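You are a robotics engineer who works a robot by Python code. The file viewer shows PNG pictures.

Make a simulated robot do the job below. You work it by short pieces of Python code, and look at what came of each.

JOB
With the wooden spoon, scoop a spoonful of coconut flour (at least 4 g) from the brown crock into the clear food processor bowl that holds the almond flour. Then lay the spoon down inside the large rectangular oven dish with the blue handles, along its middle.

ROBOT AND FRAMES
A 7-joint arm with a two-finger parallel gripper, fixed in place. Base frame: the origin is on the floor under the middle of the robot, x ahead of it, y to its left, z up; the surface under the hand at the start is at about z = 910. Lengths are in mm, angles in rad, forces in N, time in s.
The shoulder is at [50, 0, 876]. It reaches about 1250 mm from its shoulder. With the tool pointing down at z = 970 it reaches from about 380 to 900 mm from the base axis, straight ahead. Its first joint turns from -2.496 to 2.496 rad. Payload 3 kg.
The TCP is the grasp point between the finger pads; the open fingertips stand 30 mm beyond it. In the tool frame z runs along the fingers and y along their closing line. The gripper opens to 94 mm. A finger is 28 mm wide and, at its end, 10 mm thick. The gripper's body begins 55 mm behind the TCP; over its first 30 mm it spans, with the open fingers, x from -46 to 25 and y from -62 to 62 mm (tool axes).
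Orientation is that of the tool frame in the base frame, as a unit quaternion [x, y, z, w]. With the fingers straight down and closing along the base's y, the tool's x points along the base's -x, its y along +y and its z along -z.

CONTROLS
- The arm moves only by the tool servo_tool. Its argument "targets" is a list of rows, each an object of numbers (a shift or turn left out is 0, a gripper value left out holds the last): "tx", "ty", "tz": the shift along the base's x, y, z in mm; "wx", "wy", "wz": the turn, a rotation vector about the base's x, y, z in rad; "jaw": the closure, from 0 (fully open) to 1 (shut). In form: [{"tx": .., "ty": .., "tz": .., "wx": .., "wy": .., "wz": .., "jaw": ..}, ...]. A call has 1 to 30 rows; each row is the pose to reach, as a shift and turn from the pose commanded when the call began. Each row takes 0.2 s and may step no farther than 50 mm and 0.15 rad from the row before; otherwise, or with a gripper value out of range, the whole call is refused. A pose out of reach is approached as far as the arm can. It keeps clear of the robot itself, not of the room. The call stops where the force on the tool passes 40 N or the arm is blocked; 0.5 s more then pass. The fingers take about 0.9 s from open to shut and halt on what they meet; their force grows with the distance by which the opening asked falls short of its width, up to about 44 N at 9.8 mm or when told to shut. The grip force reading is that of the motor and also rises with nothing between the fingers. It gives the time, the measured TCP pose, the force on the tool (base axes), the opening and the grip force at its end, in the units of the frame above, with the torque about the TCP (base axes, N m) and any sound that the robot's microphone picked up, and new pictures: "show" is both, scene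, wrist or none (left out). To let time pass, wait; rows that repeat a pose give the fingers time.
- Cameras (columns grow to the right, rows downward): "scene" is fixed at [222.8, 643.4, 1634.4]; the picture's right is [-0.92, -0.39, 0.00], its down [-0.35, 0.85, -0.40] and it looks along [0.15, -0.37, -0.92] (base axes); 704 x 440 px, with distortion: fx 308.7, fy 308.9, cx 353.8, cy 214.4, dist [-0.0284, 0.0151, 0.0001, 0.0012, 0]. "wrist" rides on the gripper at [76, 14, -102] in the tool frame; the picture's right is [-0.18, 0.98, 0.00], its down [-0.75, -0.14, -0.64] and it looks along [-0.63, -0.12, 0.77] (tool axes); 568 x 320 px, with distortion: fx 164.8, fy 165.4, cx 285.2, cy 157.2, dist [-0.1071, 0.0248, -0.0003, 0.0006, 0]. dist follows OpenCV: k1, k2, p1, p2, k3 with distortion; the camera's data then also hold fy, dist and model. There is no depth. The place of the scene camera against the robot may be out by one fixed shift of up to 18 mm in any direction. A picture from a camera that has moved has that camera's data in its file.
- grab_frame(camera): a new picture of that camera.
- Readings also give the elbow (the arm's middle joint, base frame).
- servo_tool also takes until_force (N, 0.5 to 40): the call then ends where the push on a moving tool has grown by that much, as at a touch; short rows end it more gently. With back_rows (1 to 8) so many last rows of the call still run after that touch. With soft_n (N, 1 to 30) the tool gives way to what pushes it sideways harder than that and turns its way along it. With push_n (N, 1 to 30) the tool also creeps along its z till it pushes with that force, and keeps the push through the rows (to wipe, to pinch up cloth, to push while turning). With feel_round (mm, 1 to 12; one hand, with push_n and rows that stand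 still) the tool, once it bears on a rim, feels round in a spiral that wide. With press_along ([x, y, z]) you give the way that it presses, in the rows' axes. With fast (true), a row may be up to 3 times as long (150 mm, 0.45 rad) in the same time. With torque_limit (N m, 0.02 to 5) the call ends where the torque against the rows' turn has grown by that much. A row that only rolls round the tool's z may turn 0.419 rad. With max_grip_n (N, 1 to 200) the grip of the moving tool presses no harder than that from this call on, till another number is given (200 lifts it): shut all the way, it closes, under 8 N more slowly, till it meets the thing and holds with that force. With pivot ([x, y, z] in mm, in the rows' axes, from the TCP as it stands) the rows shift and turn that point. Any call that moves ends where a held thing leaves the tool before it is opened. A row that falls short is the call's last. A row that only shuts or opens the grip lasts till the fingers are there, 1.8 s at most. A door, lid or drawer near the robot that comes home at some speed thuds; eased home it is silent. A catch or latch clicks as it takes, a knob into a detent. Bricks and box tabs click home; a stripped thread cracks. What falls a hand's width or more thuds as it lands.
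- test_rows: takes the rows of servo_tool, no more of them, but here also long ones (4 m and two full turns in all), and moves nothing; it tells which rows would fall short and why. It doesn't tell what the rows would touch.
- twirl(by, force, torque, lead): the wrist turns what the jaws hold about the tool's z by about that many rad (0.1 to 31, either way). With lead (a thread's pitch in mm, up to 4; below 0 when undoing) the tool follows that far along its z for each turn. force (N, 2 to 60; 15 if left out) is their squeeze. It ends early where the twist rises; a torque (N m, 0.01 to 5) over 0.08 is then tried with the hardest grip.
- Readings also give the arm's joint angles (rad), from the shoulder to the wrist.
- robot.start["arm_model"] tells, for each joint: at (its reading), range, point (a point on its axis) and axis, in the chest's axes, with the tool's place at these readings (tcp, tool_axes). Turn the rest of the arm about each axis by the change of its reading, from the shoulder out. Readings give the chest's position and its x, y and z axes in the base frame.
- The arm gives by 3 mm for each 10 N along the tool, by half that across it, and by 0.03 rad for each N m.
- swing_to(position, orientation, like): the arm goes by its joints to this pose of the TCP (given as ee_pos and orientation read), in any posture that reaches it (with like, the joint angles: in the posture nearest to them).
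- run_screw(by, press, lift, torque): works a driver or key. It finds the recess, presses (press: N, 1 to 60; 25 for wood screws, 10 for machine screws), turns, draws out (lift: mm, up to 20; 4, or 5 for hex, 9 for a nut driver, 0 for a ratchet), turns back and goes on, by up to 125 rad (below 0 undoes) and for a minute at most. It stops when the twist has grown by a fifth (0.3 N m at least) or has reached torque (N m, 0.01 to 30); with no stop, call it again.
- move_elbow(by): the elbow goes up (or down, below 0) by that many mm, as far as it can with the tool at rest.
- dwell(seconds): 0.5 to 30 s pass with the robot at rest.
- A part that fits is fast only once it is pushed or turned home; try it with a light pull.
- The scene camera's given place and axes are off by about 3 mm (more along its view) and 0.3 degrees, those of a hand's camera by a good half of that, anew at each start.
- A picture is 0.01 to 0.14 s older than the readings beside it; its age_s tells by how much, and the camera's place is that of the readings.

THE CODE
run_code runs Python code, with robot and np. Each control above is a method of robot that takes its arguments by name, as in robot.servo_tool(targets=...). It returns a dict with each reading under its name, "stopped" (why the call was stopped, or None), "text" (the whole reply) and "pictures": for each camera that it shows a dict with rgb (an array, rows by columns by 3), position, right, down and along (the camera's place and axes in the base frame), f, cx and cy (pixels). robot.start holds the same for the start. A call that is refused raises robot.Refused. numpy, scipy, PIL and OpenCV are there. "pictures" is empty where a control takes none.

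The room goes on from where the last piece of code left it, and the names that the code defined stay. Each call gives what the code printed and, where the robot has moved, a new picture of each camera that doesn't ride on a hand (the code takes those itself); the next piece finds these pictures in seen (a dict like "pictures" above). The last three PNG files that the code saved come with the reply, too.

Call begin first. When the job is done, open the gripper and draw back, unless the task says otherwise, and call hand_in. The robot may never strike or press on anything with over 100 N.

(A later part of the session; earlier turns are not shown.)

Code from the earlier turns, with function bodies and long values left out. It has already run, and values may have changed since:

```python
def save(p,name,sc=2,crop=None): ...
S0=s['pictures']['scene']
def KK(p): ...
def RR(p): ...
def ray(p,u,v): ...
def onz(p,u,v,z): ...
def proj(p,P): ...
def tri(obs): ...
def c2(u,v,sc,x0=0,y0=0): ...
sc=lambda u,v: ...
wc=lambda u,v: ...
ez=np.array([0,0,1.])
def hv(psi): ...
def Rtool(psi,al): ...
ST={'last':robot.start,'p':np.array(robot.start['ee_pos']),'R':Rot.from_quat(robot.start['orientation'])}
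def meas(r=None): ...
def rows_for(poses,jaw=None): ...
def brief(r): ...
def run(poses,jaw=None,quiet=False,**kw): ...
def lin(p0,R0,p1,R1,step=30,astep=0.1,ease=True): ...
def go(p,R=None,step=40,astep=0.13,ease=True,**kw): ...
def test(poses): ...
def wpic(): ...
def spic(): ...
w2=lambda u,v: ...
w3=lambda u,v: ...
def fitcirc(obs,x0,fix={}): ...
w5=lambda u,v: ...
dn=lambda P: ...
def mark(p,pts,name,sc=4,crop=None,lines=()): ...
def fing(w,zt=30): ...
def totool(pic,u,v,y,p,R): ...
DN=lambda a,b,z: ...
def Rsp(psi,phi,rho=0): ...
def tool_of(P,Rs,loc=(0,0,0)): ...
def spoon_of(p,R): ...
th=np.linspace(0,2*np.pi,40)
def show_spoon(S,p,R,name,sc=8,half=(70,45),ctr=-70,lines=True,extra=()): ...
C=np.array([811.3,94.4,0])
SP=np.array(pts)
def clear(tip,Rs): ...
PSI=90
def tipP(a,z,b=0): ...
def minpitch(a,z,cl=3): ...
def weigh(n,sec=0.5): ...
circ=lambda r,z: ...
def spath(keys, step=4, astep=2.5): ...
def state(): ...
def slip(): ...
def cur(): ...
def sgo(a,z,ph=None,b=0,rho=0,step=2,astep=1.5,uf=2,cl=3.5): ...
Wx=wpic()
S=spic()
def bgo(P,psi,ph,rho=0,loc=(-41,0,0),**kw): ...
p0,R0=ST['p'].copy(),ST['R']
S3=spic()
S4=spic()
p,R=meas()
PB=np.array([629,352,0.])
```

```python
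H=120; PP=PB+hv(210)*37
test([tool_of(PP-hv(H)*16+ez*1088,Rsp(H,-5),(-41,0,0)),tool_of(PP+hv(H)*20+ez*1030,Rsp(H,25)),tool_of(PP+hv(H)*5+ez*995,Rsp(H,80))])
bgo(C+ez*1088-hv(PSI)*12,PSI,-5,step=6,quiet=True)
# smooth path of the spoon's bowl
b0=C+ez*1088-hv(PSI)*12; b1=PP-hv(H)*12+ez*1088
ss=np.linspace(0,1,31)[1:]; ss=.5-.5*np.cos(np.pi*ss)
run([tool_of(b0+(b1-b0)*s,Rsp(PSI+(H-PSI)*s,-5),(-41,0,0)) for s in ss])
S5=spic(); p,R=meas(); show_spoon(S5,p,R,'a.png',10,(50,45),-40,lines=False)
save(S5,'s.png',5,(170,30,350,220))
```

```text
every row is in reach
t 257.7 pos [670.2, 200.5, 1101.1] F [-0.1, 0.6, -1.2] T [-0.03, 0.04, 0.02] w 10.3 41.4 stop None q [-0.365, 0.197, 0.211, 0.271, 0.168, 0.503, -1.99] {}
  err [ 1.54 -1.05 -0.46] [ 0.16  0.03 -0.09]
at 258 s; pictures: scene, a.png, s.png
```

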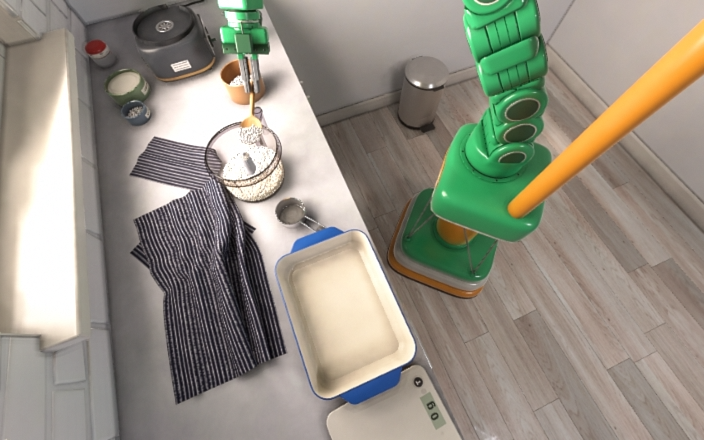

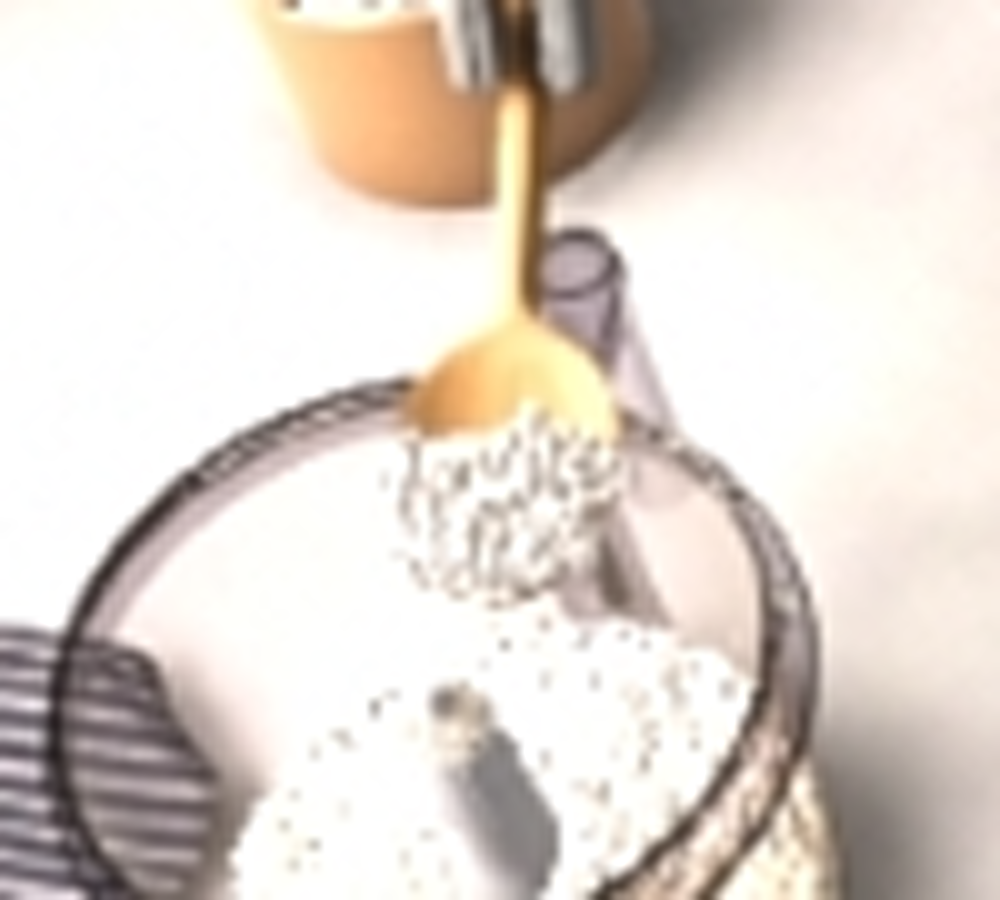

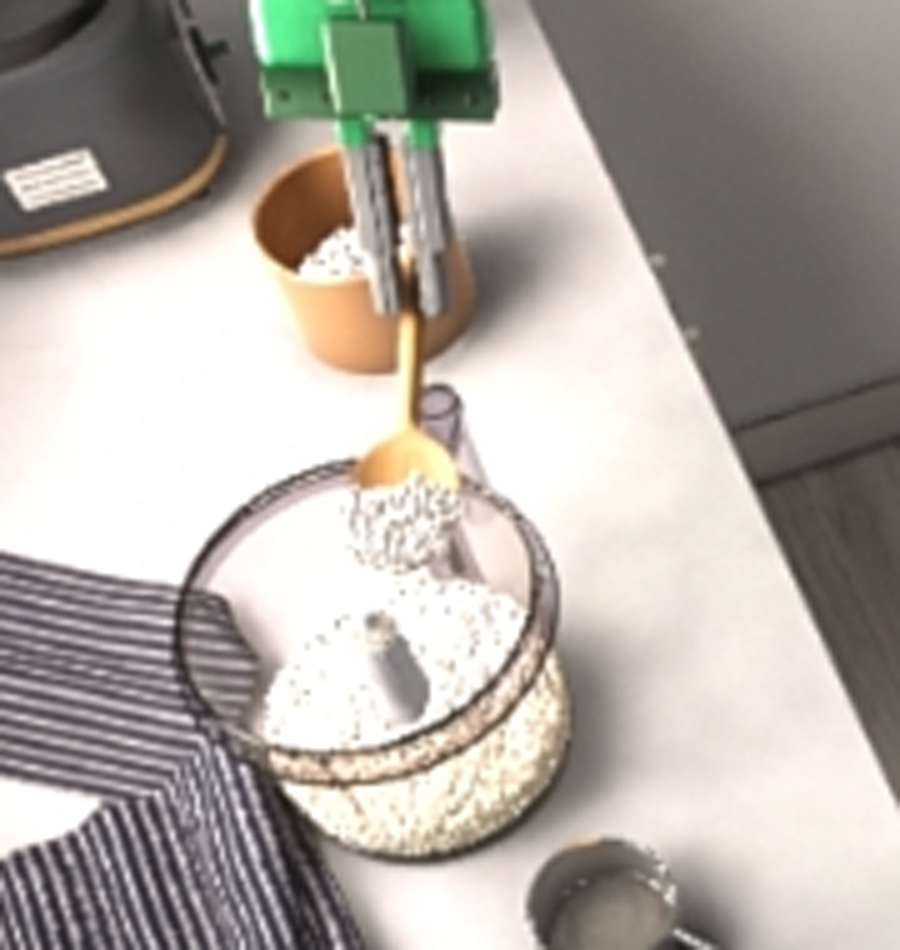

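```python
WPOSE=(ST['p'].copy(),ST['R'])
L2=weigh(220)
S6=spic(); p,R=meas()
circP=lambda r,z:np.c_[PB[0]+r*np.cos(th),PB[1]+r*np.sin(th),z+0*th]
show_spoon(S6,p,R,'a.png',8,(60,65),-10,lines=True,extra=[circP(82,1043)])
```

```text
real s 160.8 t 369.9 M [  25.    1. -575.] +- [16. 15. 14.] mN  T [-29.5 -16.8   1.6] +- [1.4 1.4 1.4] mNm
at 370 s; pictures: scene, a.png
```

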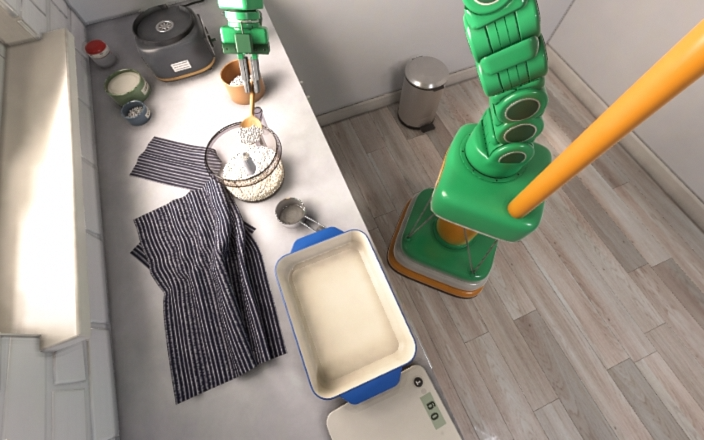

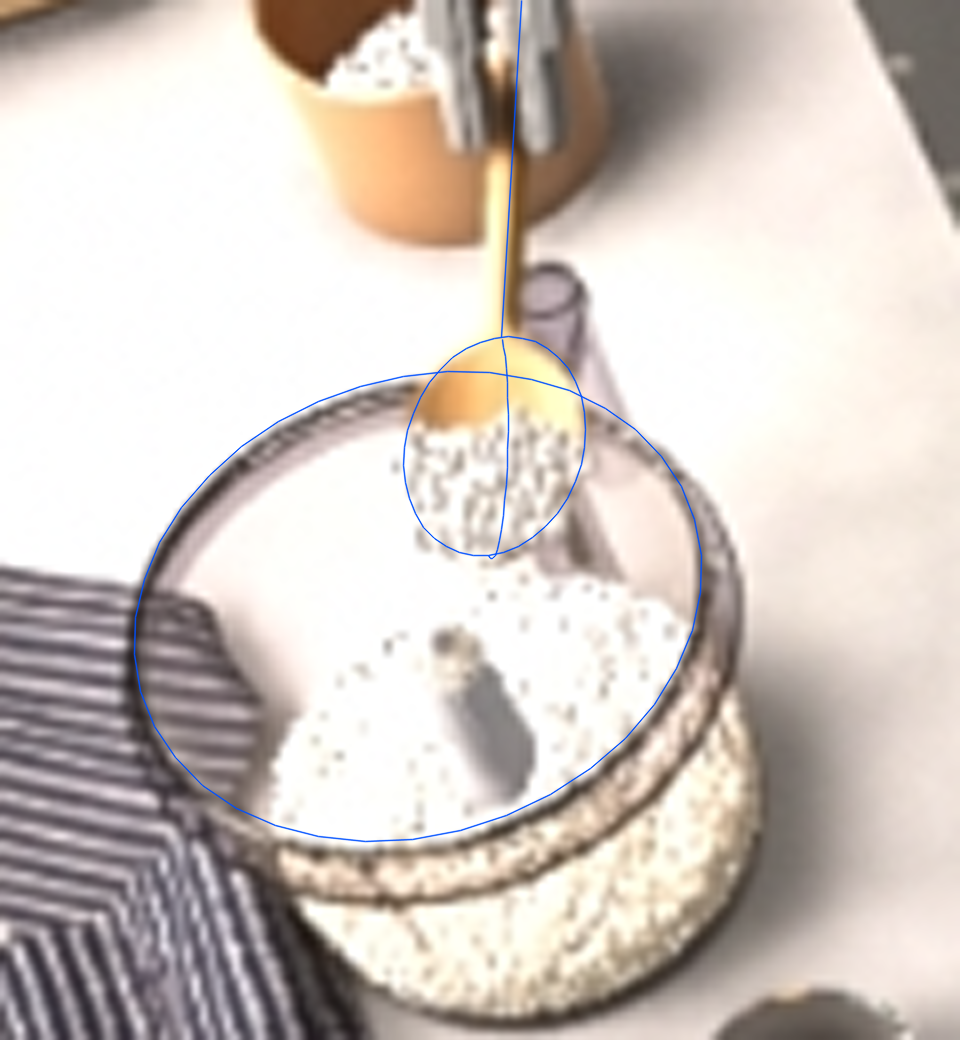

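```python
def clearP(tip,Rs):
    P=tip+Rs.apply(SP); r=np.linalg.norm(P[:,:2]-PB[:2],axis=1)
    dr=np.maximum(77-r,r-100); dz=P[:,2]-1048
    c1=np.where((dr>0)&(dz>0),np.hypot(dr,dz),np.maximum(dr,dz)).min()
    c2=np.hypot(np.maximum(r-11,0),np.maximum(P[:,2]-1013,0)).min()
    return c1,c2
keys=[(29,1091.5,-5),(30,1068,3),(28,1042,20),(20,1012,42),(12,992,60),(6,985,80)]
def ppath(keys,step=5,astep=3):
    out=[]
    for k0,k1 in zip(np.array(keys[:-1],float),np.array(keys[1:],float)):
        n=int(np.ceil(max(np.linalg.norm((k1-k0)[:2])/step,abs(k1-k0)[2]/astep,1)))
        for i in range(1,n+1):
            k=k0+(k1-k0)*i/n; out.append((PP+hv(H)*k[0]+ez*k[1],Rsp(H,k[2])))
    return out
pp=ppath(keys); cl=np.array([clearP(*q) for q in pp]); print(len(pp),cl.min(0))
assert cl.min()>3
run([tool_of(*q) for q in ppath(keys[:4])],until_force=3)
S=spic(); p,R=meas(); show_spoon(S,p,R,'a.png',8,(60,65),-10,lines=False)
if not ST['last']['stopped']:
    run([tool_of(*q) for q in ppath(keys[3:])],until_force=3)
    robot.dwell(seconds=1)
    S=spic(); p,R=meas(); show_spoon(S,p,R,'b.png',8,(60,65),-10,lines=False)
```

```text
32 [13.11  2.76]
Traceback (most recent call last):
  File "code31", line 17, in <module>
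    assert cl.min()>3
           ^^^^^^^^^^
AssertionError
at 370 s; pictures: none, as the robot has not moved
```

```python
PP=PB+hv(210)*42
keys=[(29,1091.5,-5),(28,1068,3),(26,1042,20),(20,1015,42),(14,1000,60),(10,995,80)]
pp=ppath(keys); cl=np.array([clearP(*q) for q in pp]); print(len(pp),cl.min(0))
assert cl.min()>5
run([tool_of(*q) for q in ppath(keys[:4])],until_force=3)
S=spic(); p,R=meas(); show_spoon(S,p,R,'a.png',8,(60,65),-10,lines=False)
if not ST['last']['stopped']:
    run([tool_of(*q) for q in ppath(keys[3:])],until_force=3)
    robot.dwell(seconds=1)
    S=spic(); p,R=meas(); show_spoon(S,p,R,'b.png',8,(60,65),-10,lines=False)
```

```text
32 [ 8.61 10.54]
t 374.5 pos [637.7, 244.2, 1152.4] F [0.4, -0.8, -1.2] T [-0.01, 0.0, 0.02] w 10.3 41.0 stop None q [-0.311, 0.14, -0.169, 0.302, 0.002, 0.45, -1.686] {}
  err [ 1.05 -2.8  -0.3 ] [0.06 0.27 0.12]
t 379.7 pos [587.6, 331.4, 1170.8] F [1.0, -0.1, 0.0] T [-0.01, 0.0, -0.02] w 10.3 40.8 stop None q [-0.271, 0.154, -0.487, 0.234, -0.136, 0.548, -1.422] {}
  err [ 0.51 -1.43 -3.36] [ 0.21  0.13 -0.23]
at 381 s; pictures: scene, a.png, b.png
```

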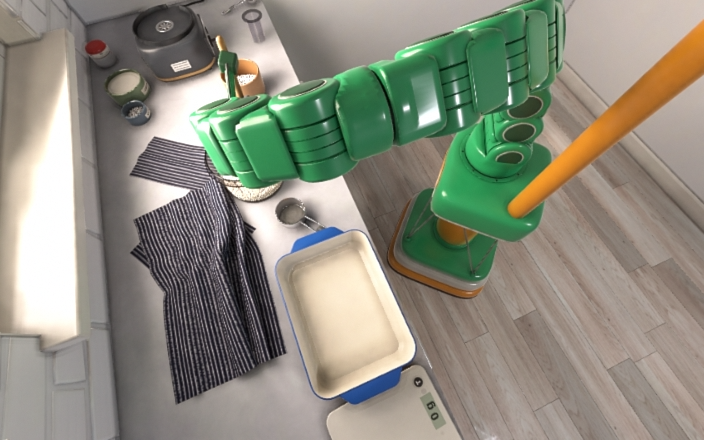

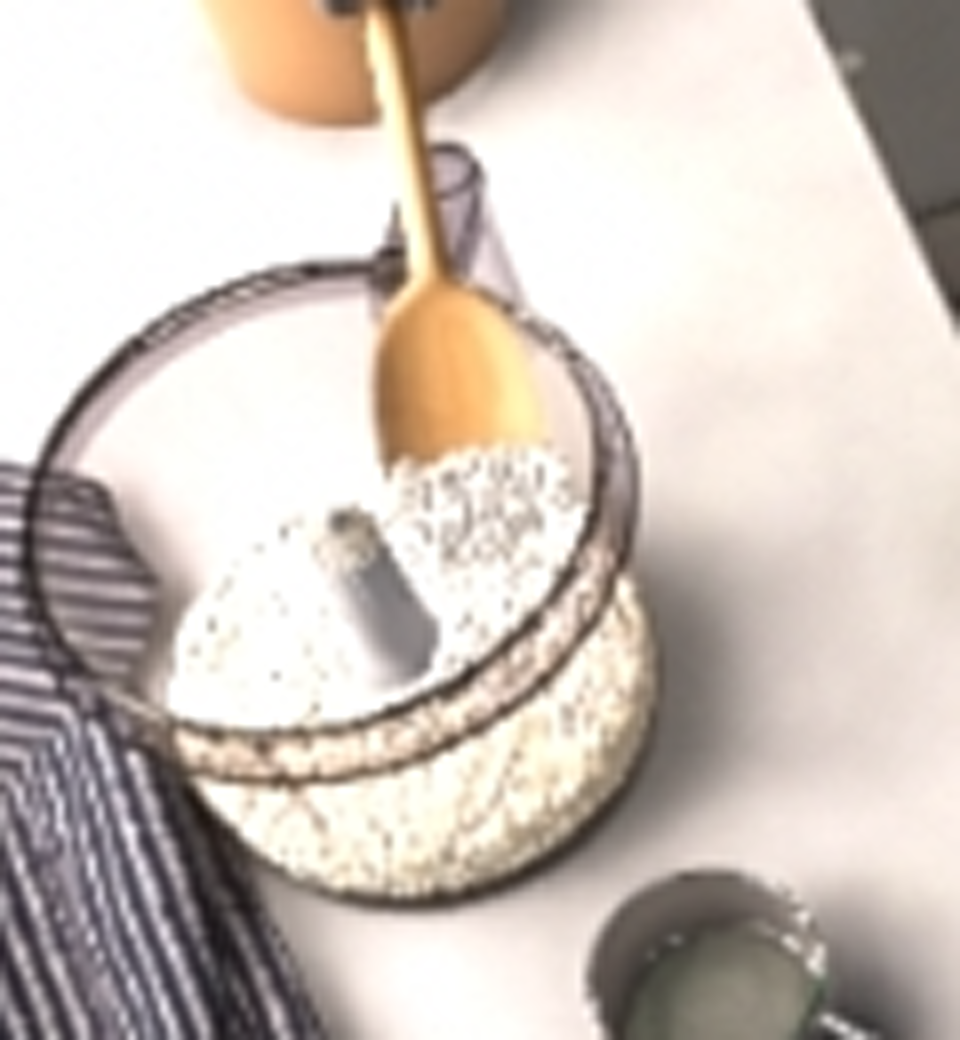

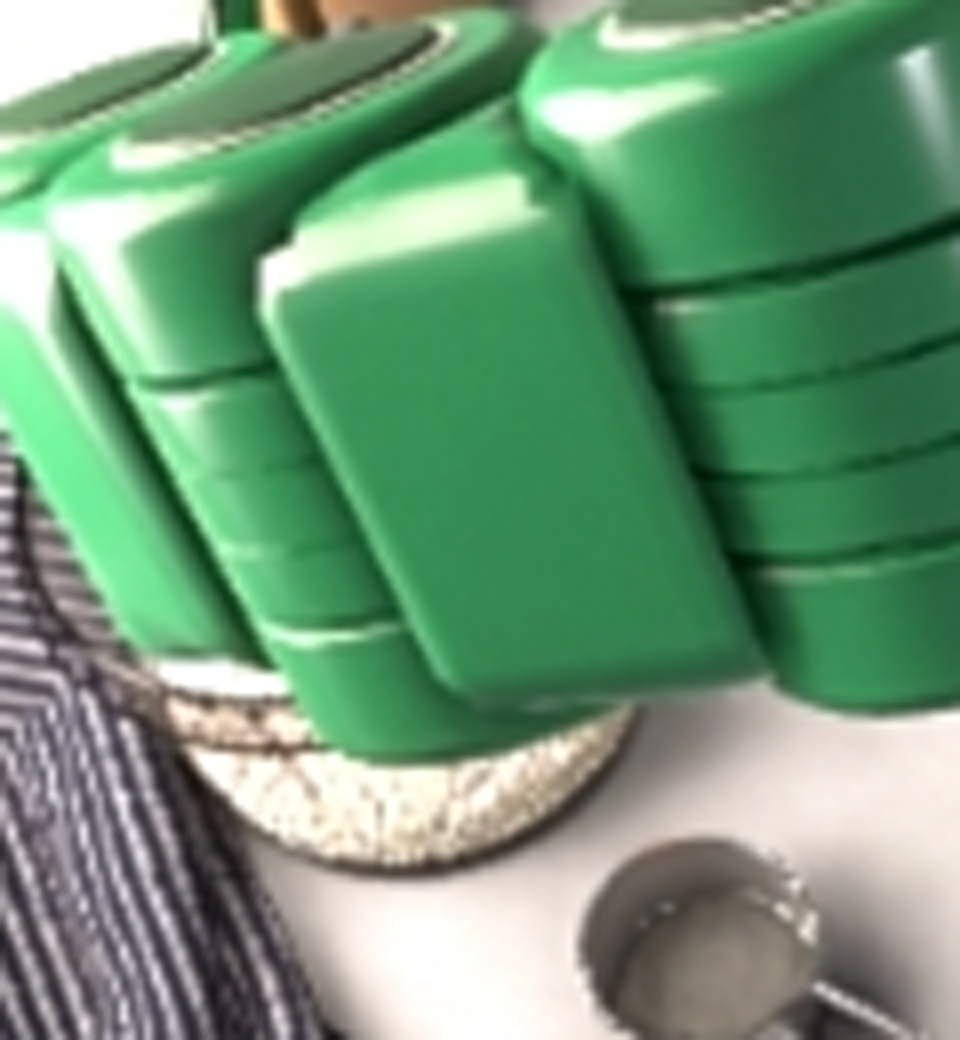

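```python
p0,R0=ST['p'].copy(),ST['R']
run([(p0+o,R0) for o in [ez*8,-ez*4,ez*8,-ez*4,-hv(H)*6,hv(H)*4,-hv(H)*6,0*ez,0*ez]],quiet=True)
run([tool_of(*q) for q in ppath(keys[::-1][:3],8,4)],quiet=True)
S=spic(); p,R=meas(); show_spoon(S,p,R,'a.png',8,(60,65),-10,lines=False)
run([tool_of(*q) for q in ppath(keys[::-1][2:],8,4)],quiet=True)
go(*WPOSE,step=5)
S7=spic(); p,R=meas(); show_spoon(S7,p,R,'b.png',8,(60,65),-10,lines=False); slip()
```

```text
t 389.7 pos [668.5, 201.4, 1098.5] F [-0.6, 0.3, -0.7] T [-0.05, 0.01, 0.02] w 10.3 41.3 stop None q [-0.387, 0.197, 0.223, 0.269, 0.14, 0.504, -1.983] {}
  err [-0.16 -0.15 -3.06] [-0.13  0.15  0.12]
handle edges [(230, 259), (244, 267), (258, 279)] bowl rows [169 170 171 172 173 174 175 176 177 178 179]
at 390 s; pictures: scene, a.png, b.png
```

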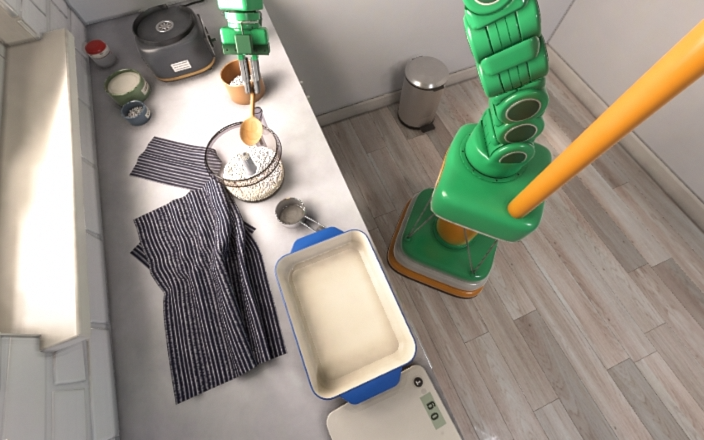

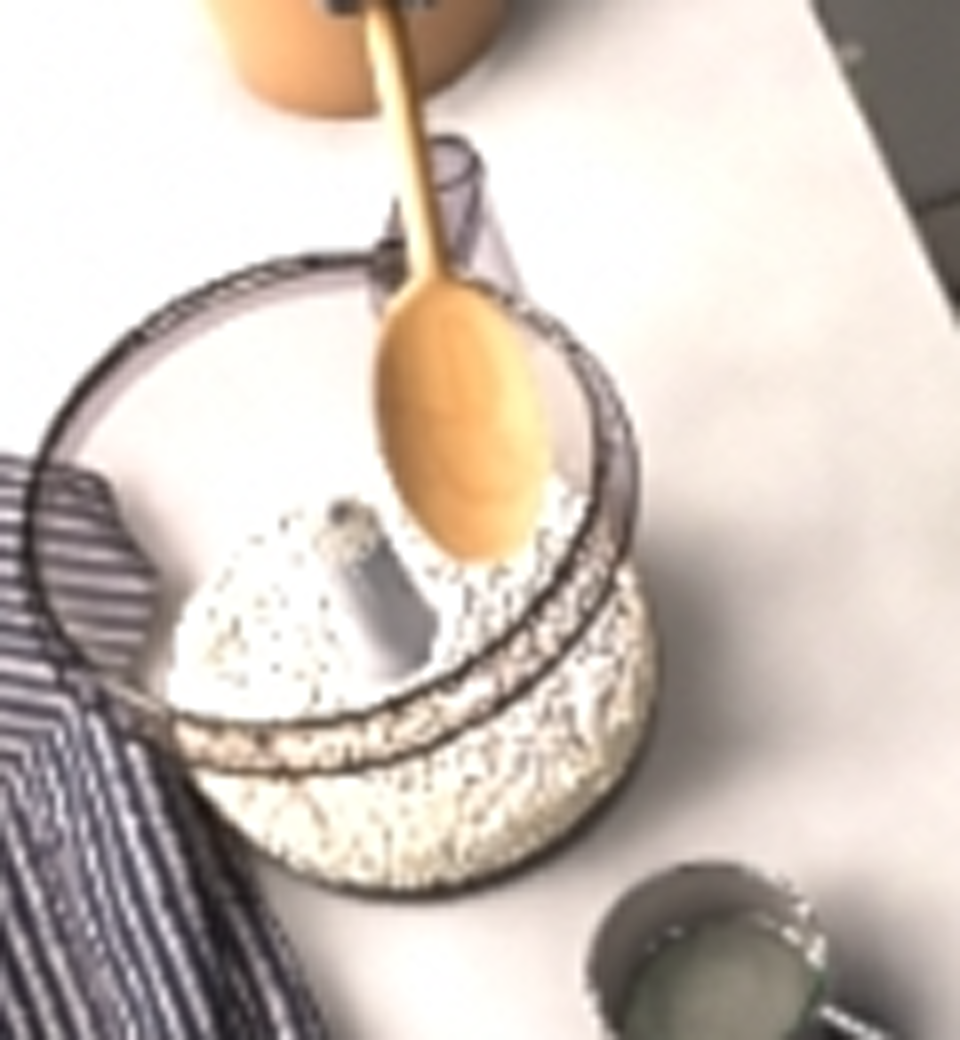

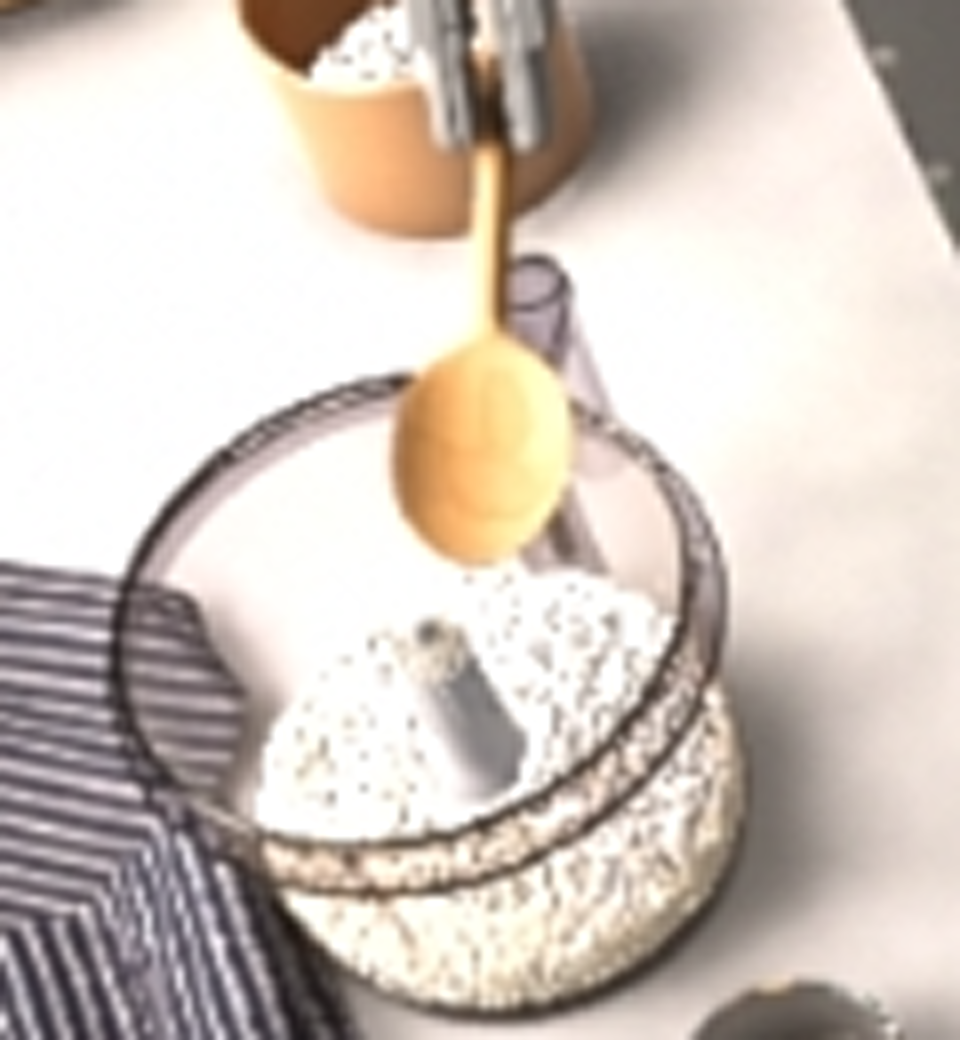

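```python
E1=weigh(300)
def est(L,E):
    p,R=meas(); t,Rs=spoon_of(p,R); lev=t+Rs.apply([-22,0,0])-p; lev[2]=0; l=np.linalg.norm(lev)/1000
    ax_=np.cross(lev/np.linalg.norm(lev),[0,0,-1])
    tl,te=L[1]@ax_,E[1]@ax_
    mt=(tl.mean()-te.mean())/l/9.81*1000; st=np.hypot(tl.std()/np.sqrt(len(tl)),te.std()/np.sqrt(len(te)))/l/9.81*1000
    fl_,fe=L[2][:,2],E[2][:,2]
    mf=-(fl_.mean()-fe.mean())/9.81*1000; sf=np.hypot(fl_.std()/np.sqrt(len(fl_)),fe.std()/np.sqrt(len(fe)))/9.81*1000
    w_=np.array([1/st**2,1/sf**2]); print('lever',l,'torque',round(mt,2),round(st,2),'force',round(mf,2),round(sf,2),'both',(w_@[mt,mf])/w_.sum(),w_.sum()**-.5)
est(L2,E1)
```

```text
real s 185.5 t 544.3 M [ -15.   33. -440.] +- [13. 13. 13.] mN  T [-20.3 -10.1   2.4] +- [1.2 1.2 1.1] mNm
lever 0.15711195449809953 torque 7.36 1.21 force 13.8 2.01 both 9.06815248094288 1.0370944554827661
at 544 s; pictures: scene
```

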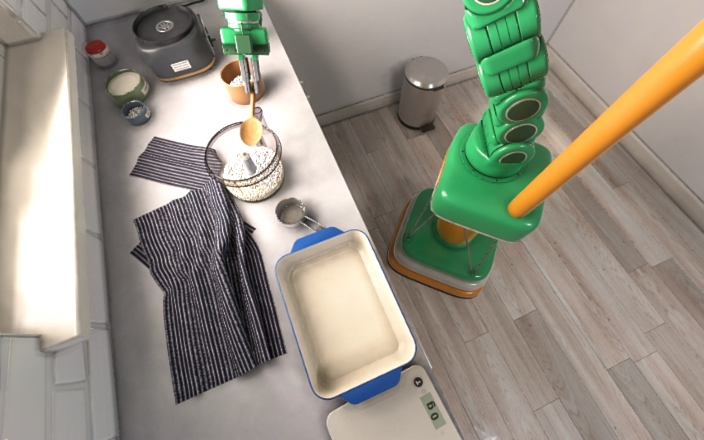

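```python
s5=lambda u,v:c2(u,v,5,255,205)
print('rim',[dn(onz(S0,*s5(*q),972))[:2] for q in [(315,190),(585,878),(135,480),(235,820),(610,260),(760,590)]])
print('floor',[dn(onz(S0,*s5(*q),916))[:2] for q in [(345,262),(545,808),(235,560),(620,450)]])
NM=602.5; PSD=134.7
def dpose(dt,z,ph,n=NM): return tool_of(DN(dt,n,z),Rsp(PSD,ph))
test([tool_of(PP+ez*1130,Rsp(H,0),(-41,0,0)),dpose(-325,1100,10),dpose(-325,925,15)])
go(ST['p']+ez*40,quiet=True)
go(*dpose(-325,1110,5),quiet=True)
go(*dpose(-322,985,15),step=25)
S8=spic(); p,R=meas(); show_spoon(S8,p,R,'a.png',5,(100,105),-130,lines=True,extra=[[DN(-360,NM,972),DN(-65,NM,972)]])
Wx=wpic(); save(Wx,'w.png',2.5)
```

```text
rim [array([-66.74, 604.46]), array([-365.37,  600.65]), array([-158.9 ,  716.88]), array([-296.6 ,  718.36]), array([-146.18,  494.24]), array([-296.03,  493.2 ])]
floor [array([-86.54, 602.57]), array([-340.44,  604.98]), array([-196.88,  694.48]), array([-216.78,  516.04])]
every row is in reach
t 551.0 pos [316.3, 533.7, 1055.7] F [0.2, -0.6, -0.2] T [-0.02, 0.01, 0.0] w 10.3 41.3 stop None q [-0.918, 0.117, -0.136, 0.408, 0.447, 0.344, -1.567] {}
  err [1.4  0.87 0.1 ] [0.33 0.37 0.16]
at 551 s; pictures: scene, a.png, w.png
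```

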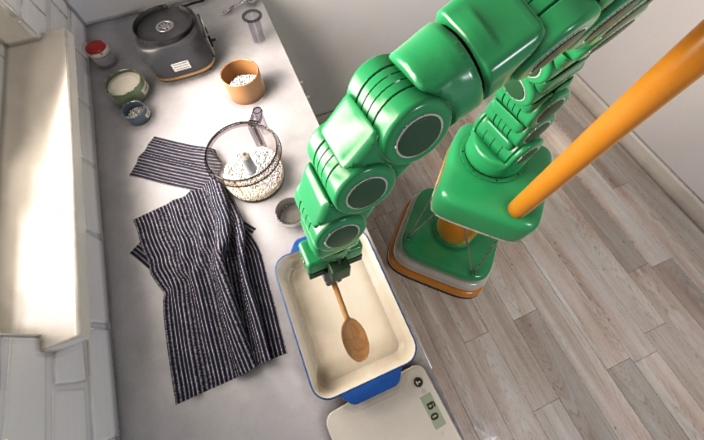

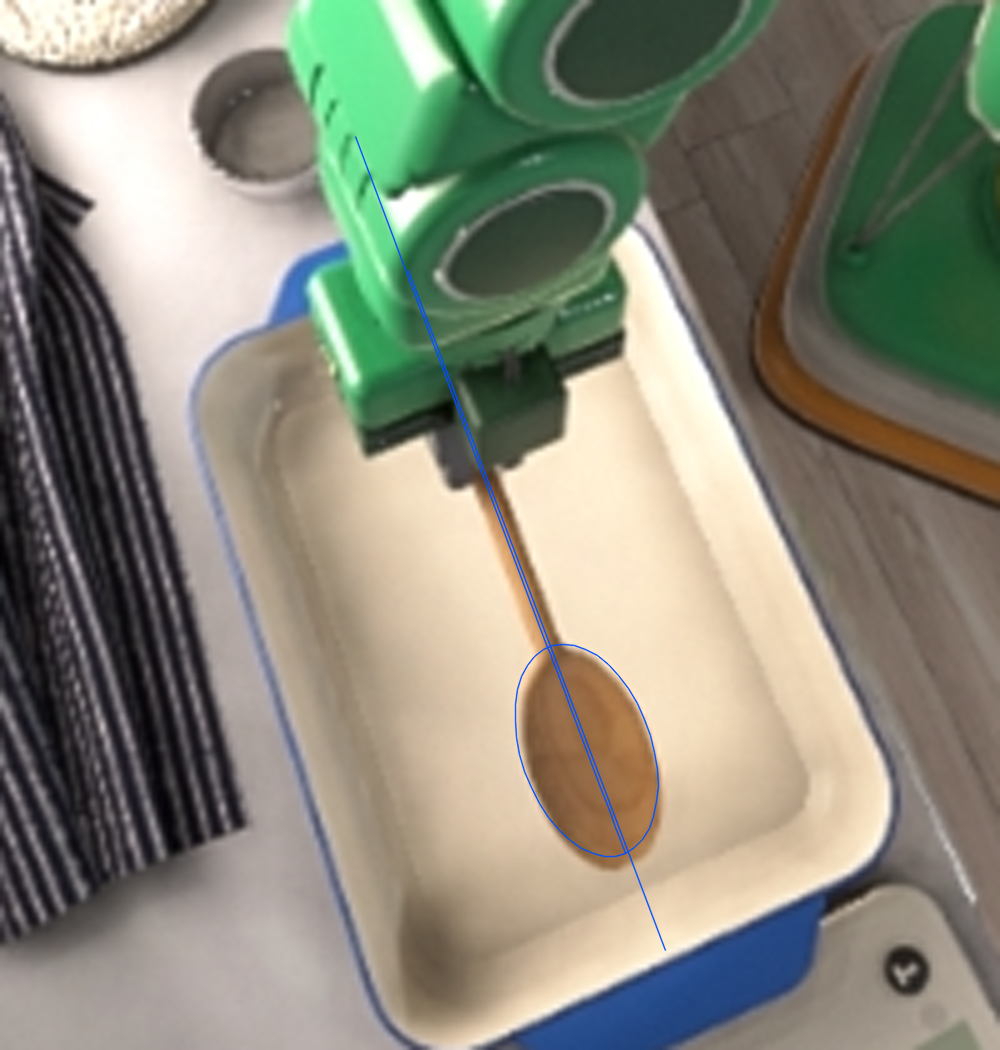

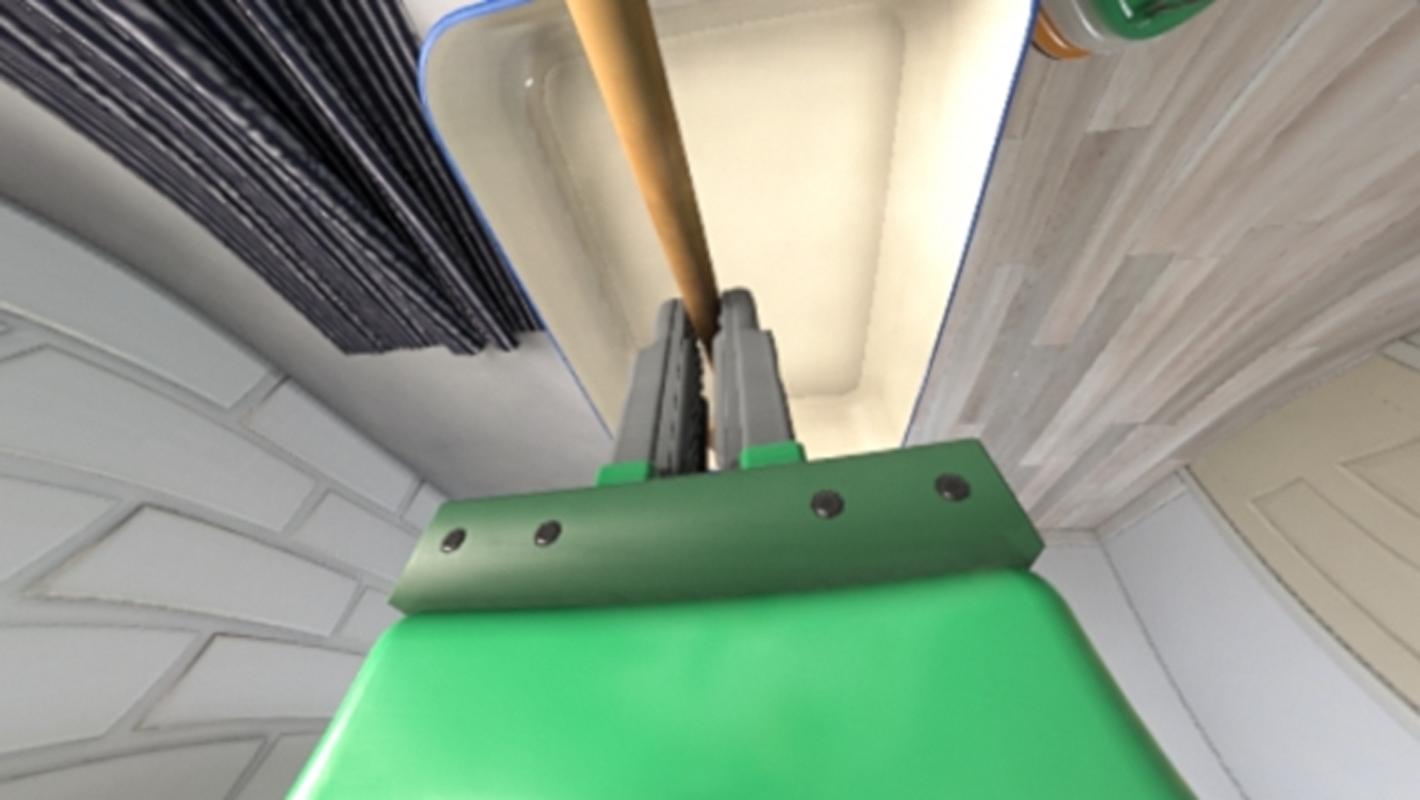

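```python
def dstate():
    t,Rs=spoon_of(*meas()); print('tip d,n,z',dn(t),Rs.as_euler('ZYX',degrees=True),'end',dn(t+Rs.apply([-297,0,0])))
NM=603
go(*dpose(-322,935,16,NM),step=10,quiet=True); dstate()
r=go(*dpose(-322,912,16,NM),step=1.2,ease=False,until_force=1.2); dstate(); x=weigh(3); slip()
```

```text
tip d,n,z [-319.79  602.5   935.08] [134.8   15.85  -0.05] end [ -34.08  603.   1016.18]
time_s: 556.1
ee_pos: [313.5, 532.9, 995.7]
orientation: [0.927, -0.365, -0.041, -0.081]
wrist_force: [0.3, -0.4, 0.0]
ft_torque: [-0.01, -0.03, 0.01]
grip_width: 10.3
gripper_force: 41.7
joint angles: [-0.955, 0.136, -0.127, 0.436, 0.443, 0.291, -1.585]
elbow: [196.4, 324.8, 1406.7]
joints allow a turn about the tool's z of: [4.538, -2.094]
chest position: [-0.3, 0.9, 961.2]
chest axes: [[1.0, 0.0, 0.0], [0.0, 1.0, -0.0001], [0.0, 0.0001, 1.0]]
stopped in row 13: the force on the tool changed by as much as was asked; the commanded pose now lies on the row's line, as far along as the tool got
tip d,n,z [-322.11  601.2   922.97] [134.82  15.74  -0.  ] end [ -36.25  601.82 1003.55]
real s 2.5 t 557.6 M [ 123. -233. -460.] +- [169.  59.  71.] mN  T [-6.7  0.   0. ] +- [5.4 4.7 8.2] mNm
handle edges [(226, 259), (241, 268), (257, 278)] bowl rows [169 170 171 172 173 174 175 176 177 178 179]
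at 558 s; pictures: scene
```

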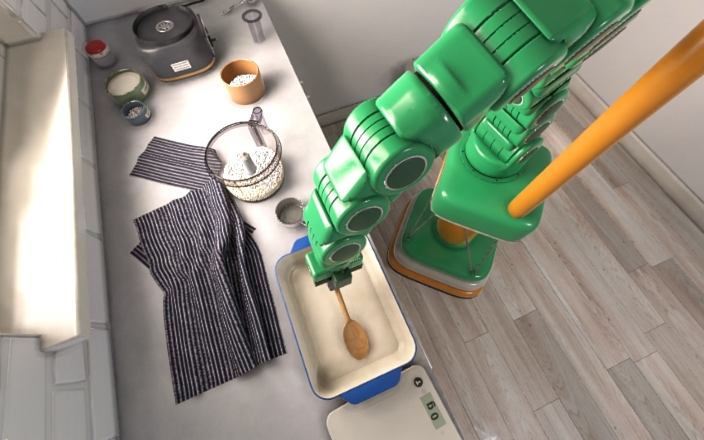

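```python
go(*dpose(-323,925,16,NM),step=2,quiet=True); dstate()
r=go(*dpose(-352,925,16,NM),step=1.5,ease=False,until_force=1.5); dstate(); x=weigh(4); slip()
S8=spic(); p,R=meas(); show_spoon(S8,p,R,'a.png',8,(60,60),-50,lines=False)
```

```text
tip d,n,z [-322.49  603.62  923.38] [134.8   15.85  -0.05] end [ -36.77  604.12 1004.48]
time_s: 563.2
ee_pos: [296.7, 555.1, 997.9]
orientation: [0.926, -0.366, -0.04, -0.081]
wrist_force: [2.1, -0.8, -0.9]
ft_torque: [-0.03, -0.05, -0.04]
grip_width: 10.3
gripper_force: 41.3
joint angles: [-0.981, 0.141, -0.145, 0.422, 0.461, 0.3, -1.538]
elbow: [178.9, 335.9, 1403.2]
joints allow a turn about the tool's z of: [4.712, -2.094]
chest position: [-0.3, 0.9, 961.2]
chest axes: [[1.0, 0.0, -0.0001], [0.0, 1.0, -0.0001], [0.0001, 0.0001, 1.0]]
stopped in row 20: the force on the tool changed by as much as was asked; the commanded pose now lies on the row's line, as far along as the tool got
tip d,n,z [-349.58  605.38  924.91] [134.65  15.83  -0.05] end [ -63.85  605.15 1005.95]
real s 3.0 t 565.2 M [ 578. -725. -272.] +- [ 66.  91. 155.] mN  T [  7.5 -12.5 -15. ] +- [ 5.4 12.4 14.8] mNm
handle edges [(228, 259), (241, 268), (257, 278)] bowl rows [169 170 171 172 173 174 175 176 177 178 179]
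at 565 s; pictures: scene, a.png
```

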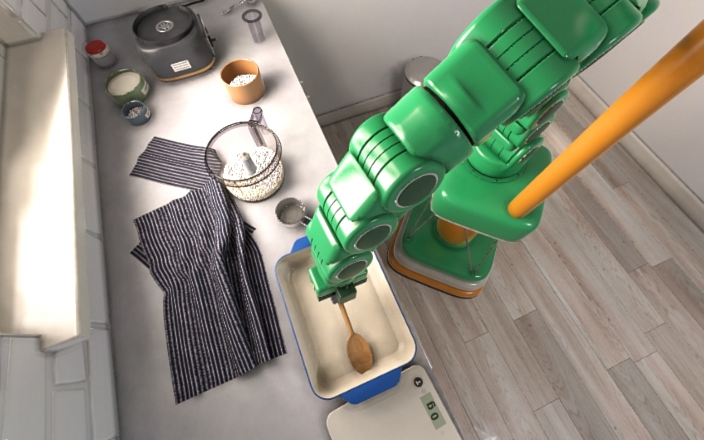

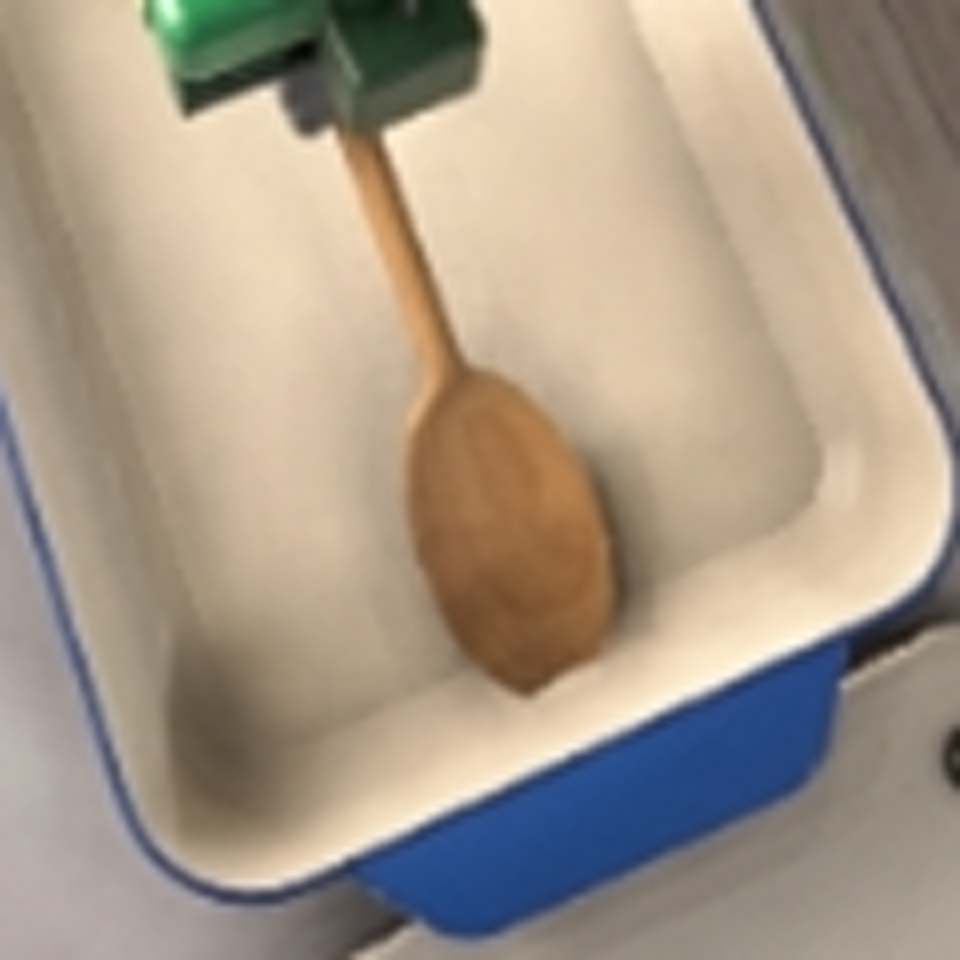

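```python
go(*dpose(-347,924,13,NM),step=2,astep=0.012,quiet=True,until_force=2); dstate()
r=go(*dpose(-347,915,13,NM),step=1,ease=False,until_force=1.5,quiet=True); dstate(); x=weigh(6); slip()
```

```text
tip d,n,z [-346.65  603.12  924.66] [134.8   13.04   0.17] end [-57.31 603.63 991.69]
time_s: 568.5
ee_pos: [298.9, 549.6, 987.7]
orientation: [0.924, -0.366, -0.063, -0.089]
wrist_force: [-0.4, -0.2, -1.1]
ft_torque: [-0.03, 0.0, -0.02]
grip_width: 10.3
gripper_force: 40.6
joint angles: [-0.991, 0.143, -0.105, 0.436, 0.456, 0.279, -1.581]
elbow: [197.9, 330.2, 1396.3]
joints allow a turn about the tool's z of: [4.712, -2.094]
chest position: [-0.3, 0.9, 961.2]
chest axes: [[1.0, 0.0, 0.0], [0.0, 1.0, -0.0001], [0.0, 0.0001, 1.0]]
stopped in row 4: the force on the tool changed by as much as was asked; the commanded pose now lies on the row's line, as far along as the tool got
tip d,n,z [-347.49  602.55  922.76] [134.8   13.04   0.17] end [-58.15 603.06 989.79]
real s 3.5 t 571.6 M [  92. -168. -388.] +- [112.  43. 104.] mN  T [-26.7 -23.3 -11.7] +- [3.  5.1 9.3] mNm
handle edges [(228, 259), (242, 268), (257, 278)] bowl rows [169 170 171 172 173 174 175 176 177 178 179]
at 572 s; pictures: scene
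```

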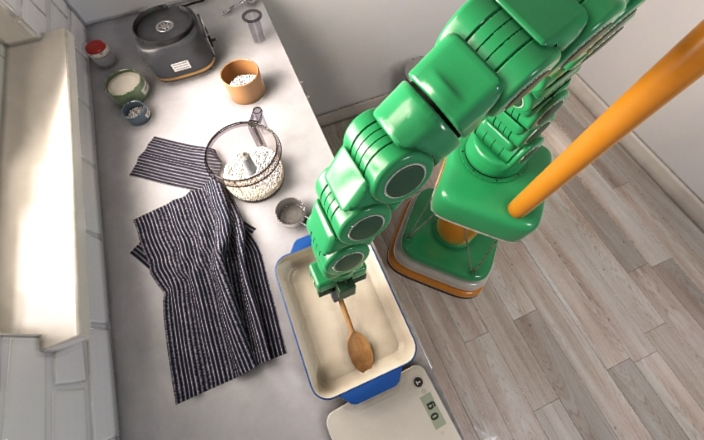

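```python
r=run([dpose(-347.3,923.8,ph,NM) for ph in np.arange(12.75,8.4,-0.25)],until_force=1.5,quiet=True); dstate(); x=weigh(8); slip()
Wx=wpic(); save(Wx,'w.png',2.5)
```

```text
time_s: 574.9
ee_pos: [301.8, 545.8, 979.8]
orientation: [0.921, -0.366, -0.086, -0.099]
wrist_force: [-0.9, 0.4, 0.6]
ft_torque: [0.06, 0.08, 0.03]
grip_width: 10.3
gripper_force: 41.0
joint angles: [-0.998, 0.145, -0.065, 0.447, 0.449, 0.264, -1.623]
elbow: [219.4, 319.0, 1396.4]
joints allow a turn about the tool's z of: [4.887, -2.094]
chest position: [-0.3, 0.9, 961.2]
chest axes: [[1.0, 0.0, 0.0], [0.0, 1.0, -0.0001], [0.0, 0.0001, 1.0]]
stopped in row 14: the force on the tool changed by as much as was asked; the commanded pose now lies on the row's line, as far along as the tool got
tip d,n,z [-345.82  601.82  923.38] [134.84  10.15   0.17] end [-53.47 602.53 975.71]
real s 5.2 t 579.0 M [-15. -34. 658.] +- [52. 59. 67.] mN  T [81.2 77.5  1.2] +- [14.  18.8 11.4] mNm
handle edges [(227, 259), (241, 268), (257, 278)] bowl rows [169 170 171 172 173 174 175 176 177 178 179]
at 579 s; pictures: scene, w.png
```

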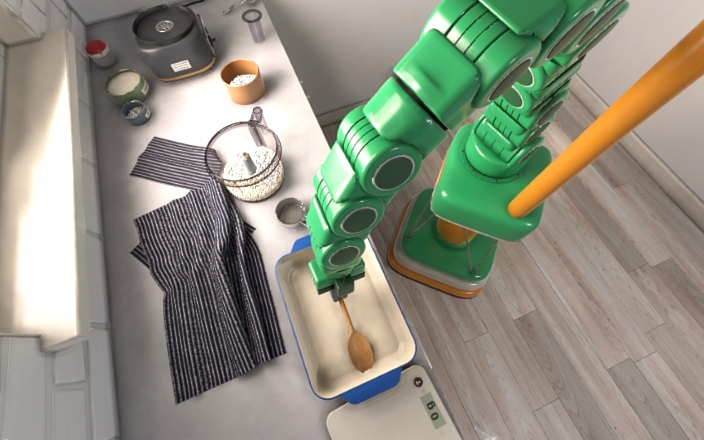

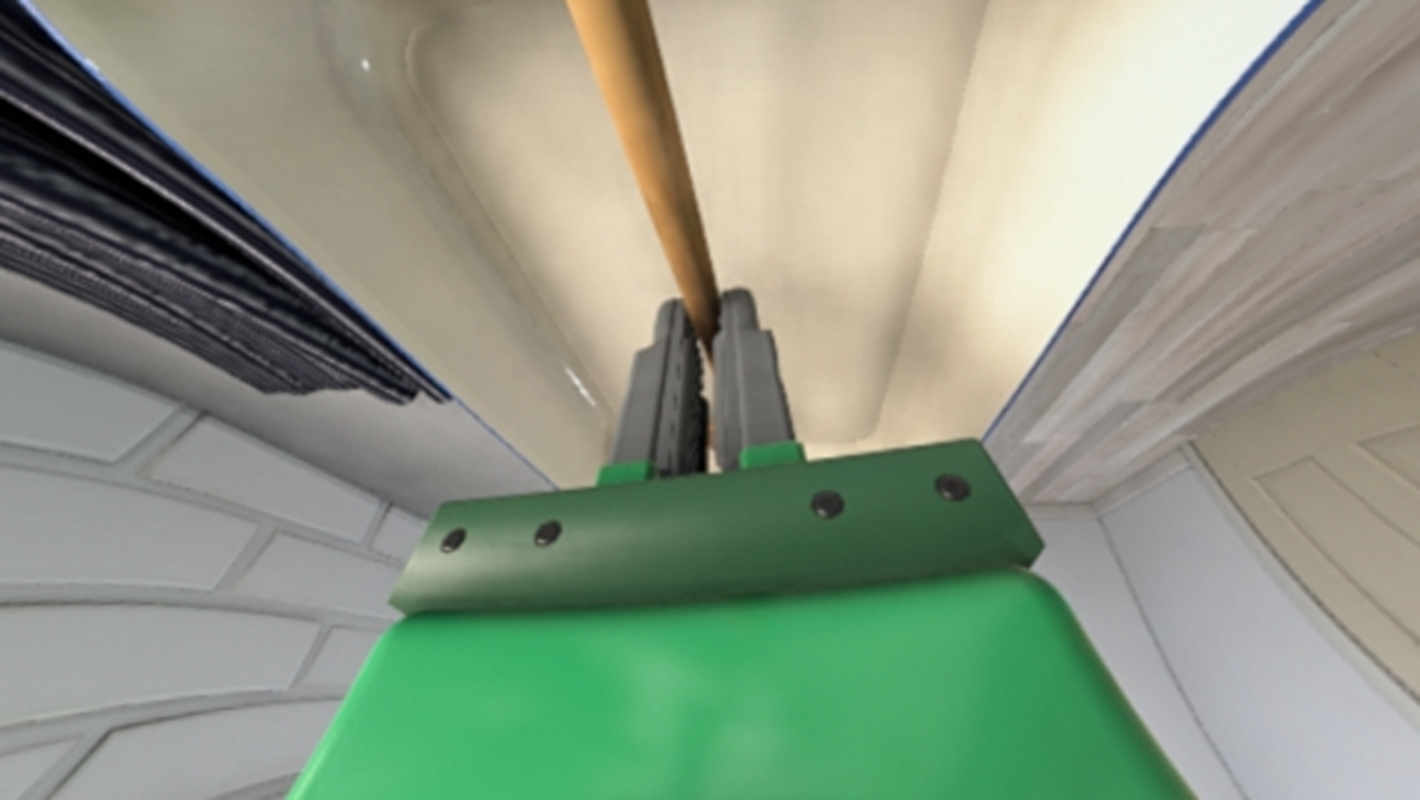

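```python
go(*dpose(-347,925.3,10.15,NM),step=1,quiet=True); dstate(); x=weigh(5)
r=run([dpose(-347,925.3,ph,NM) for ph in np.arange(10,7.4,-0.2)],until_force=1.5,quiet=True); dstate(); x=weigh(8); slip()
```

```text
tip d,n,z [-347.12  604.34  926.91] [134.38   9.87  -0.05] end [-54.53 602.71 977.84]
real s 2.6 t 582.5 M [  44.  -88. -472.] +- [ 63. 104. 113.] mN  T [ -6. -22.   4.] +- [ 3.6  8.2 13.4] mNm
time_s: 583.7
ee_pos: [300.8, 547.6, 980.9]
orientation: [0.919, -0.369, -0.089, -0.105]
wrist_force: [-0.4, -1.3, -0.1]
ft_torque: [-0.03, 0.02, -0.05]
grip_width: 10.3
gripper_force: 41.2
joint angles: [-1.0, 0.141, -0.058, 0.45, 0.45, 0.257, -1.623]
elbow: [217.7, 314.3, 1399.8]
joints allow a turn about the tool's z of: [4.887, -2.094]
chest position: [-0.3, 0.9, 961.2]
chest axes: [[1.0, 0.0, -0.0001], [0.0, 1.0, -0.0001], [0.0001, 0.0001, 1.0]]
stopped in row 4: the force on the tool changed by as much as was asked; the commanded pose now lies on the row's line, as far along as the tool got
tip d,n,z [-348.37  604.08  926.35] [134.34   9.53  -0.28] end [-55.47 602.21 975.52]
real s 4.3 t 587.8 M [ -10.   55. -358.] +- [71. 50. 57.] mN  T [-20.  -28.7   2.5] +- [ 8.1 12.7  6.3] mNm
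handle edges [(227, 259), (241, 268), (257, 278)] bowl rows [169 170 171 172 173 174 175 176 177 178]
at 588 s; pictures: scene
```

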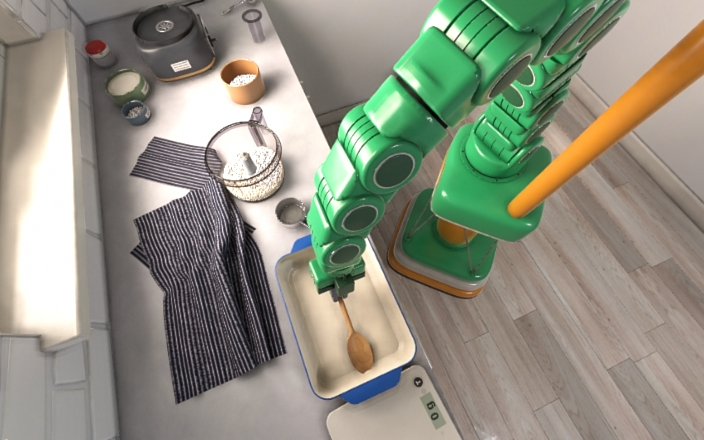

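```python
go(*dpose(-347.6,924.0,10.05,603.5),step=0.7,quiet=True); dstate(); x=weigh(4)
r=robot.servo_tool(targets=[dict(jaw=j) for j in (0.96,0.93,0.9,0.87,0.84,0.8,0.75,0.68,0.6,0.55,0.55,0.55)]); ST['last']=r; print(r['text'])
Wx=wpic(); save(Wx,'w.png',2.5)
```

```text
tip d,n,z [-348.23  602.91  925.44] [134.87   9.79   0.2 ] end [-55.55 603.77 975.94]
real s 2.1 t 590.8 M [  90.   30. -330.] +- [ 48.  87. 179.] mN  T [-17.5  -7.5   5. ] +- [10.2  7.4 10.3] mNm
time_s: 593.8
ee_pos: [301.3, 547.4, 980.0]
orientation: [0.921, -0.365, -0.087, -0.101]
wrist_force: [-0.3, 0.3, 0.6]
mean force: [0.1, 0.02, -0.03]
ft_torque: [0.0, 0.03, -0.04]
grip_width: 42.2
gripper_force: 0.1
joint angles: [-0.998, 0.145, -0.059, 0.447, 0.443, 0.262, -1.623]
elbow: [220.0, 318.6, 1396.8]
joints allow a turn about the tool's z of: [4.887, -2.094]
chest position: [-0.3, 0.9, 961.2]
chest axes: [[1.0, 0.0, 0.0], [0.0, 1.0, -0.0001], [0.0, 0.0001, 1.0]]
at 594 s; pictures: scene, w.png
```

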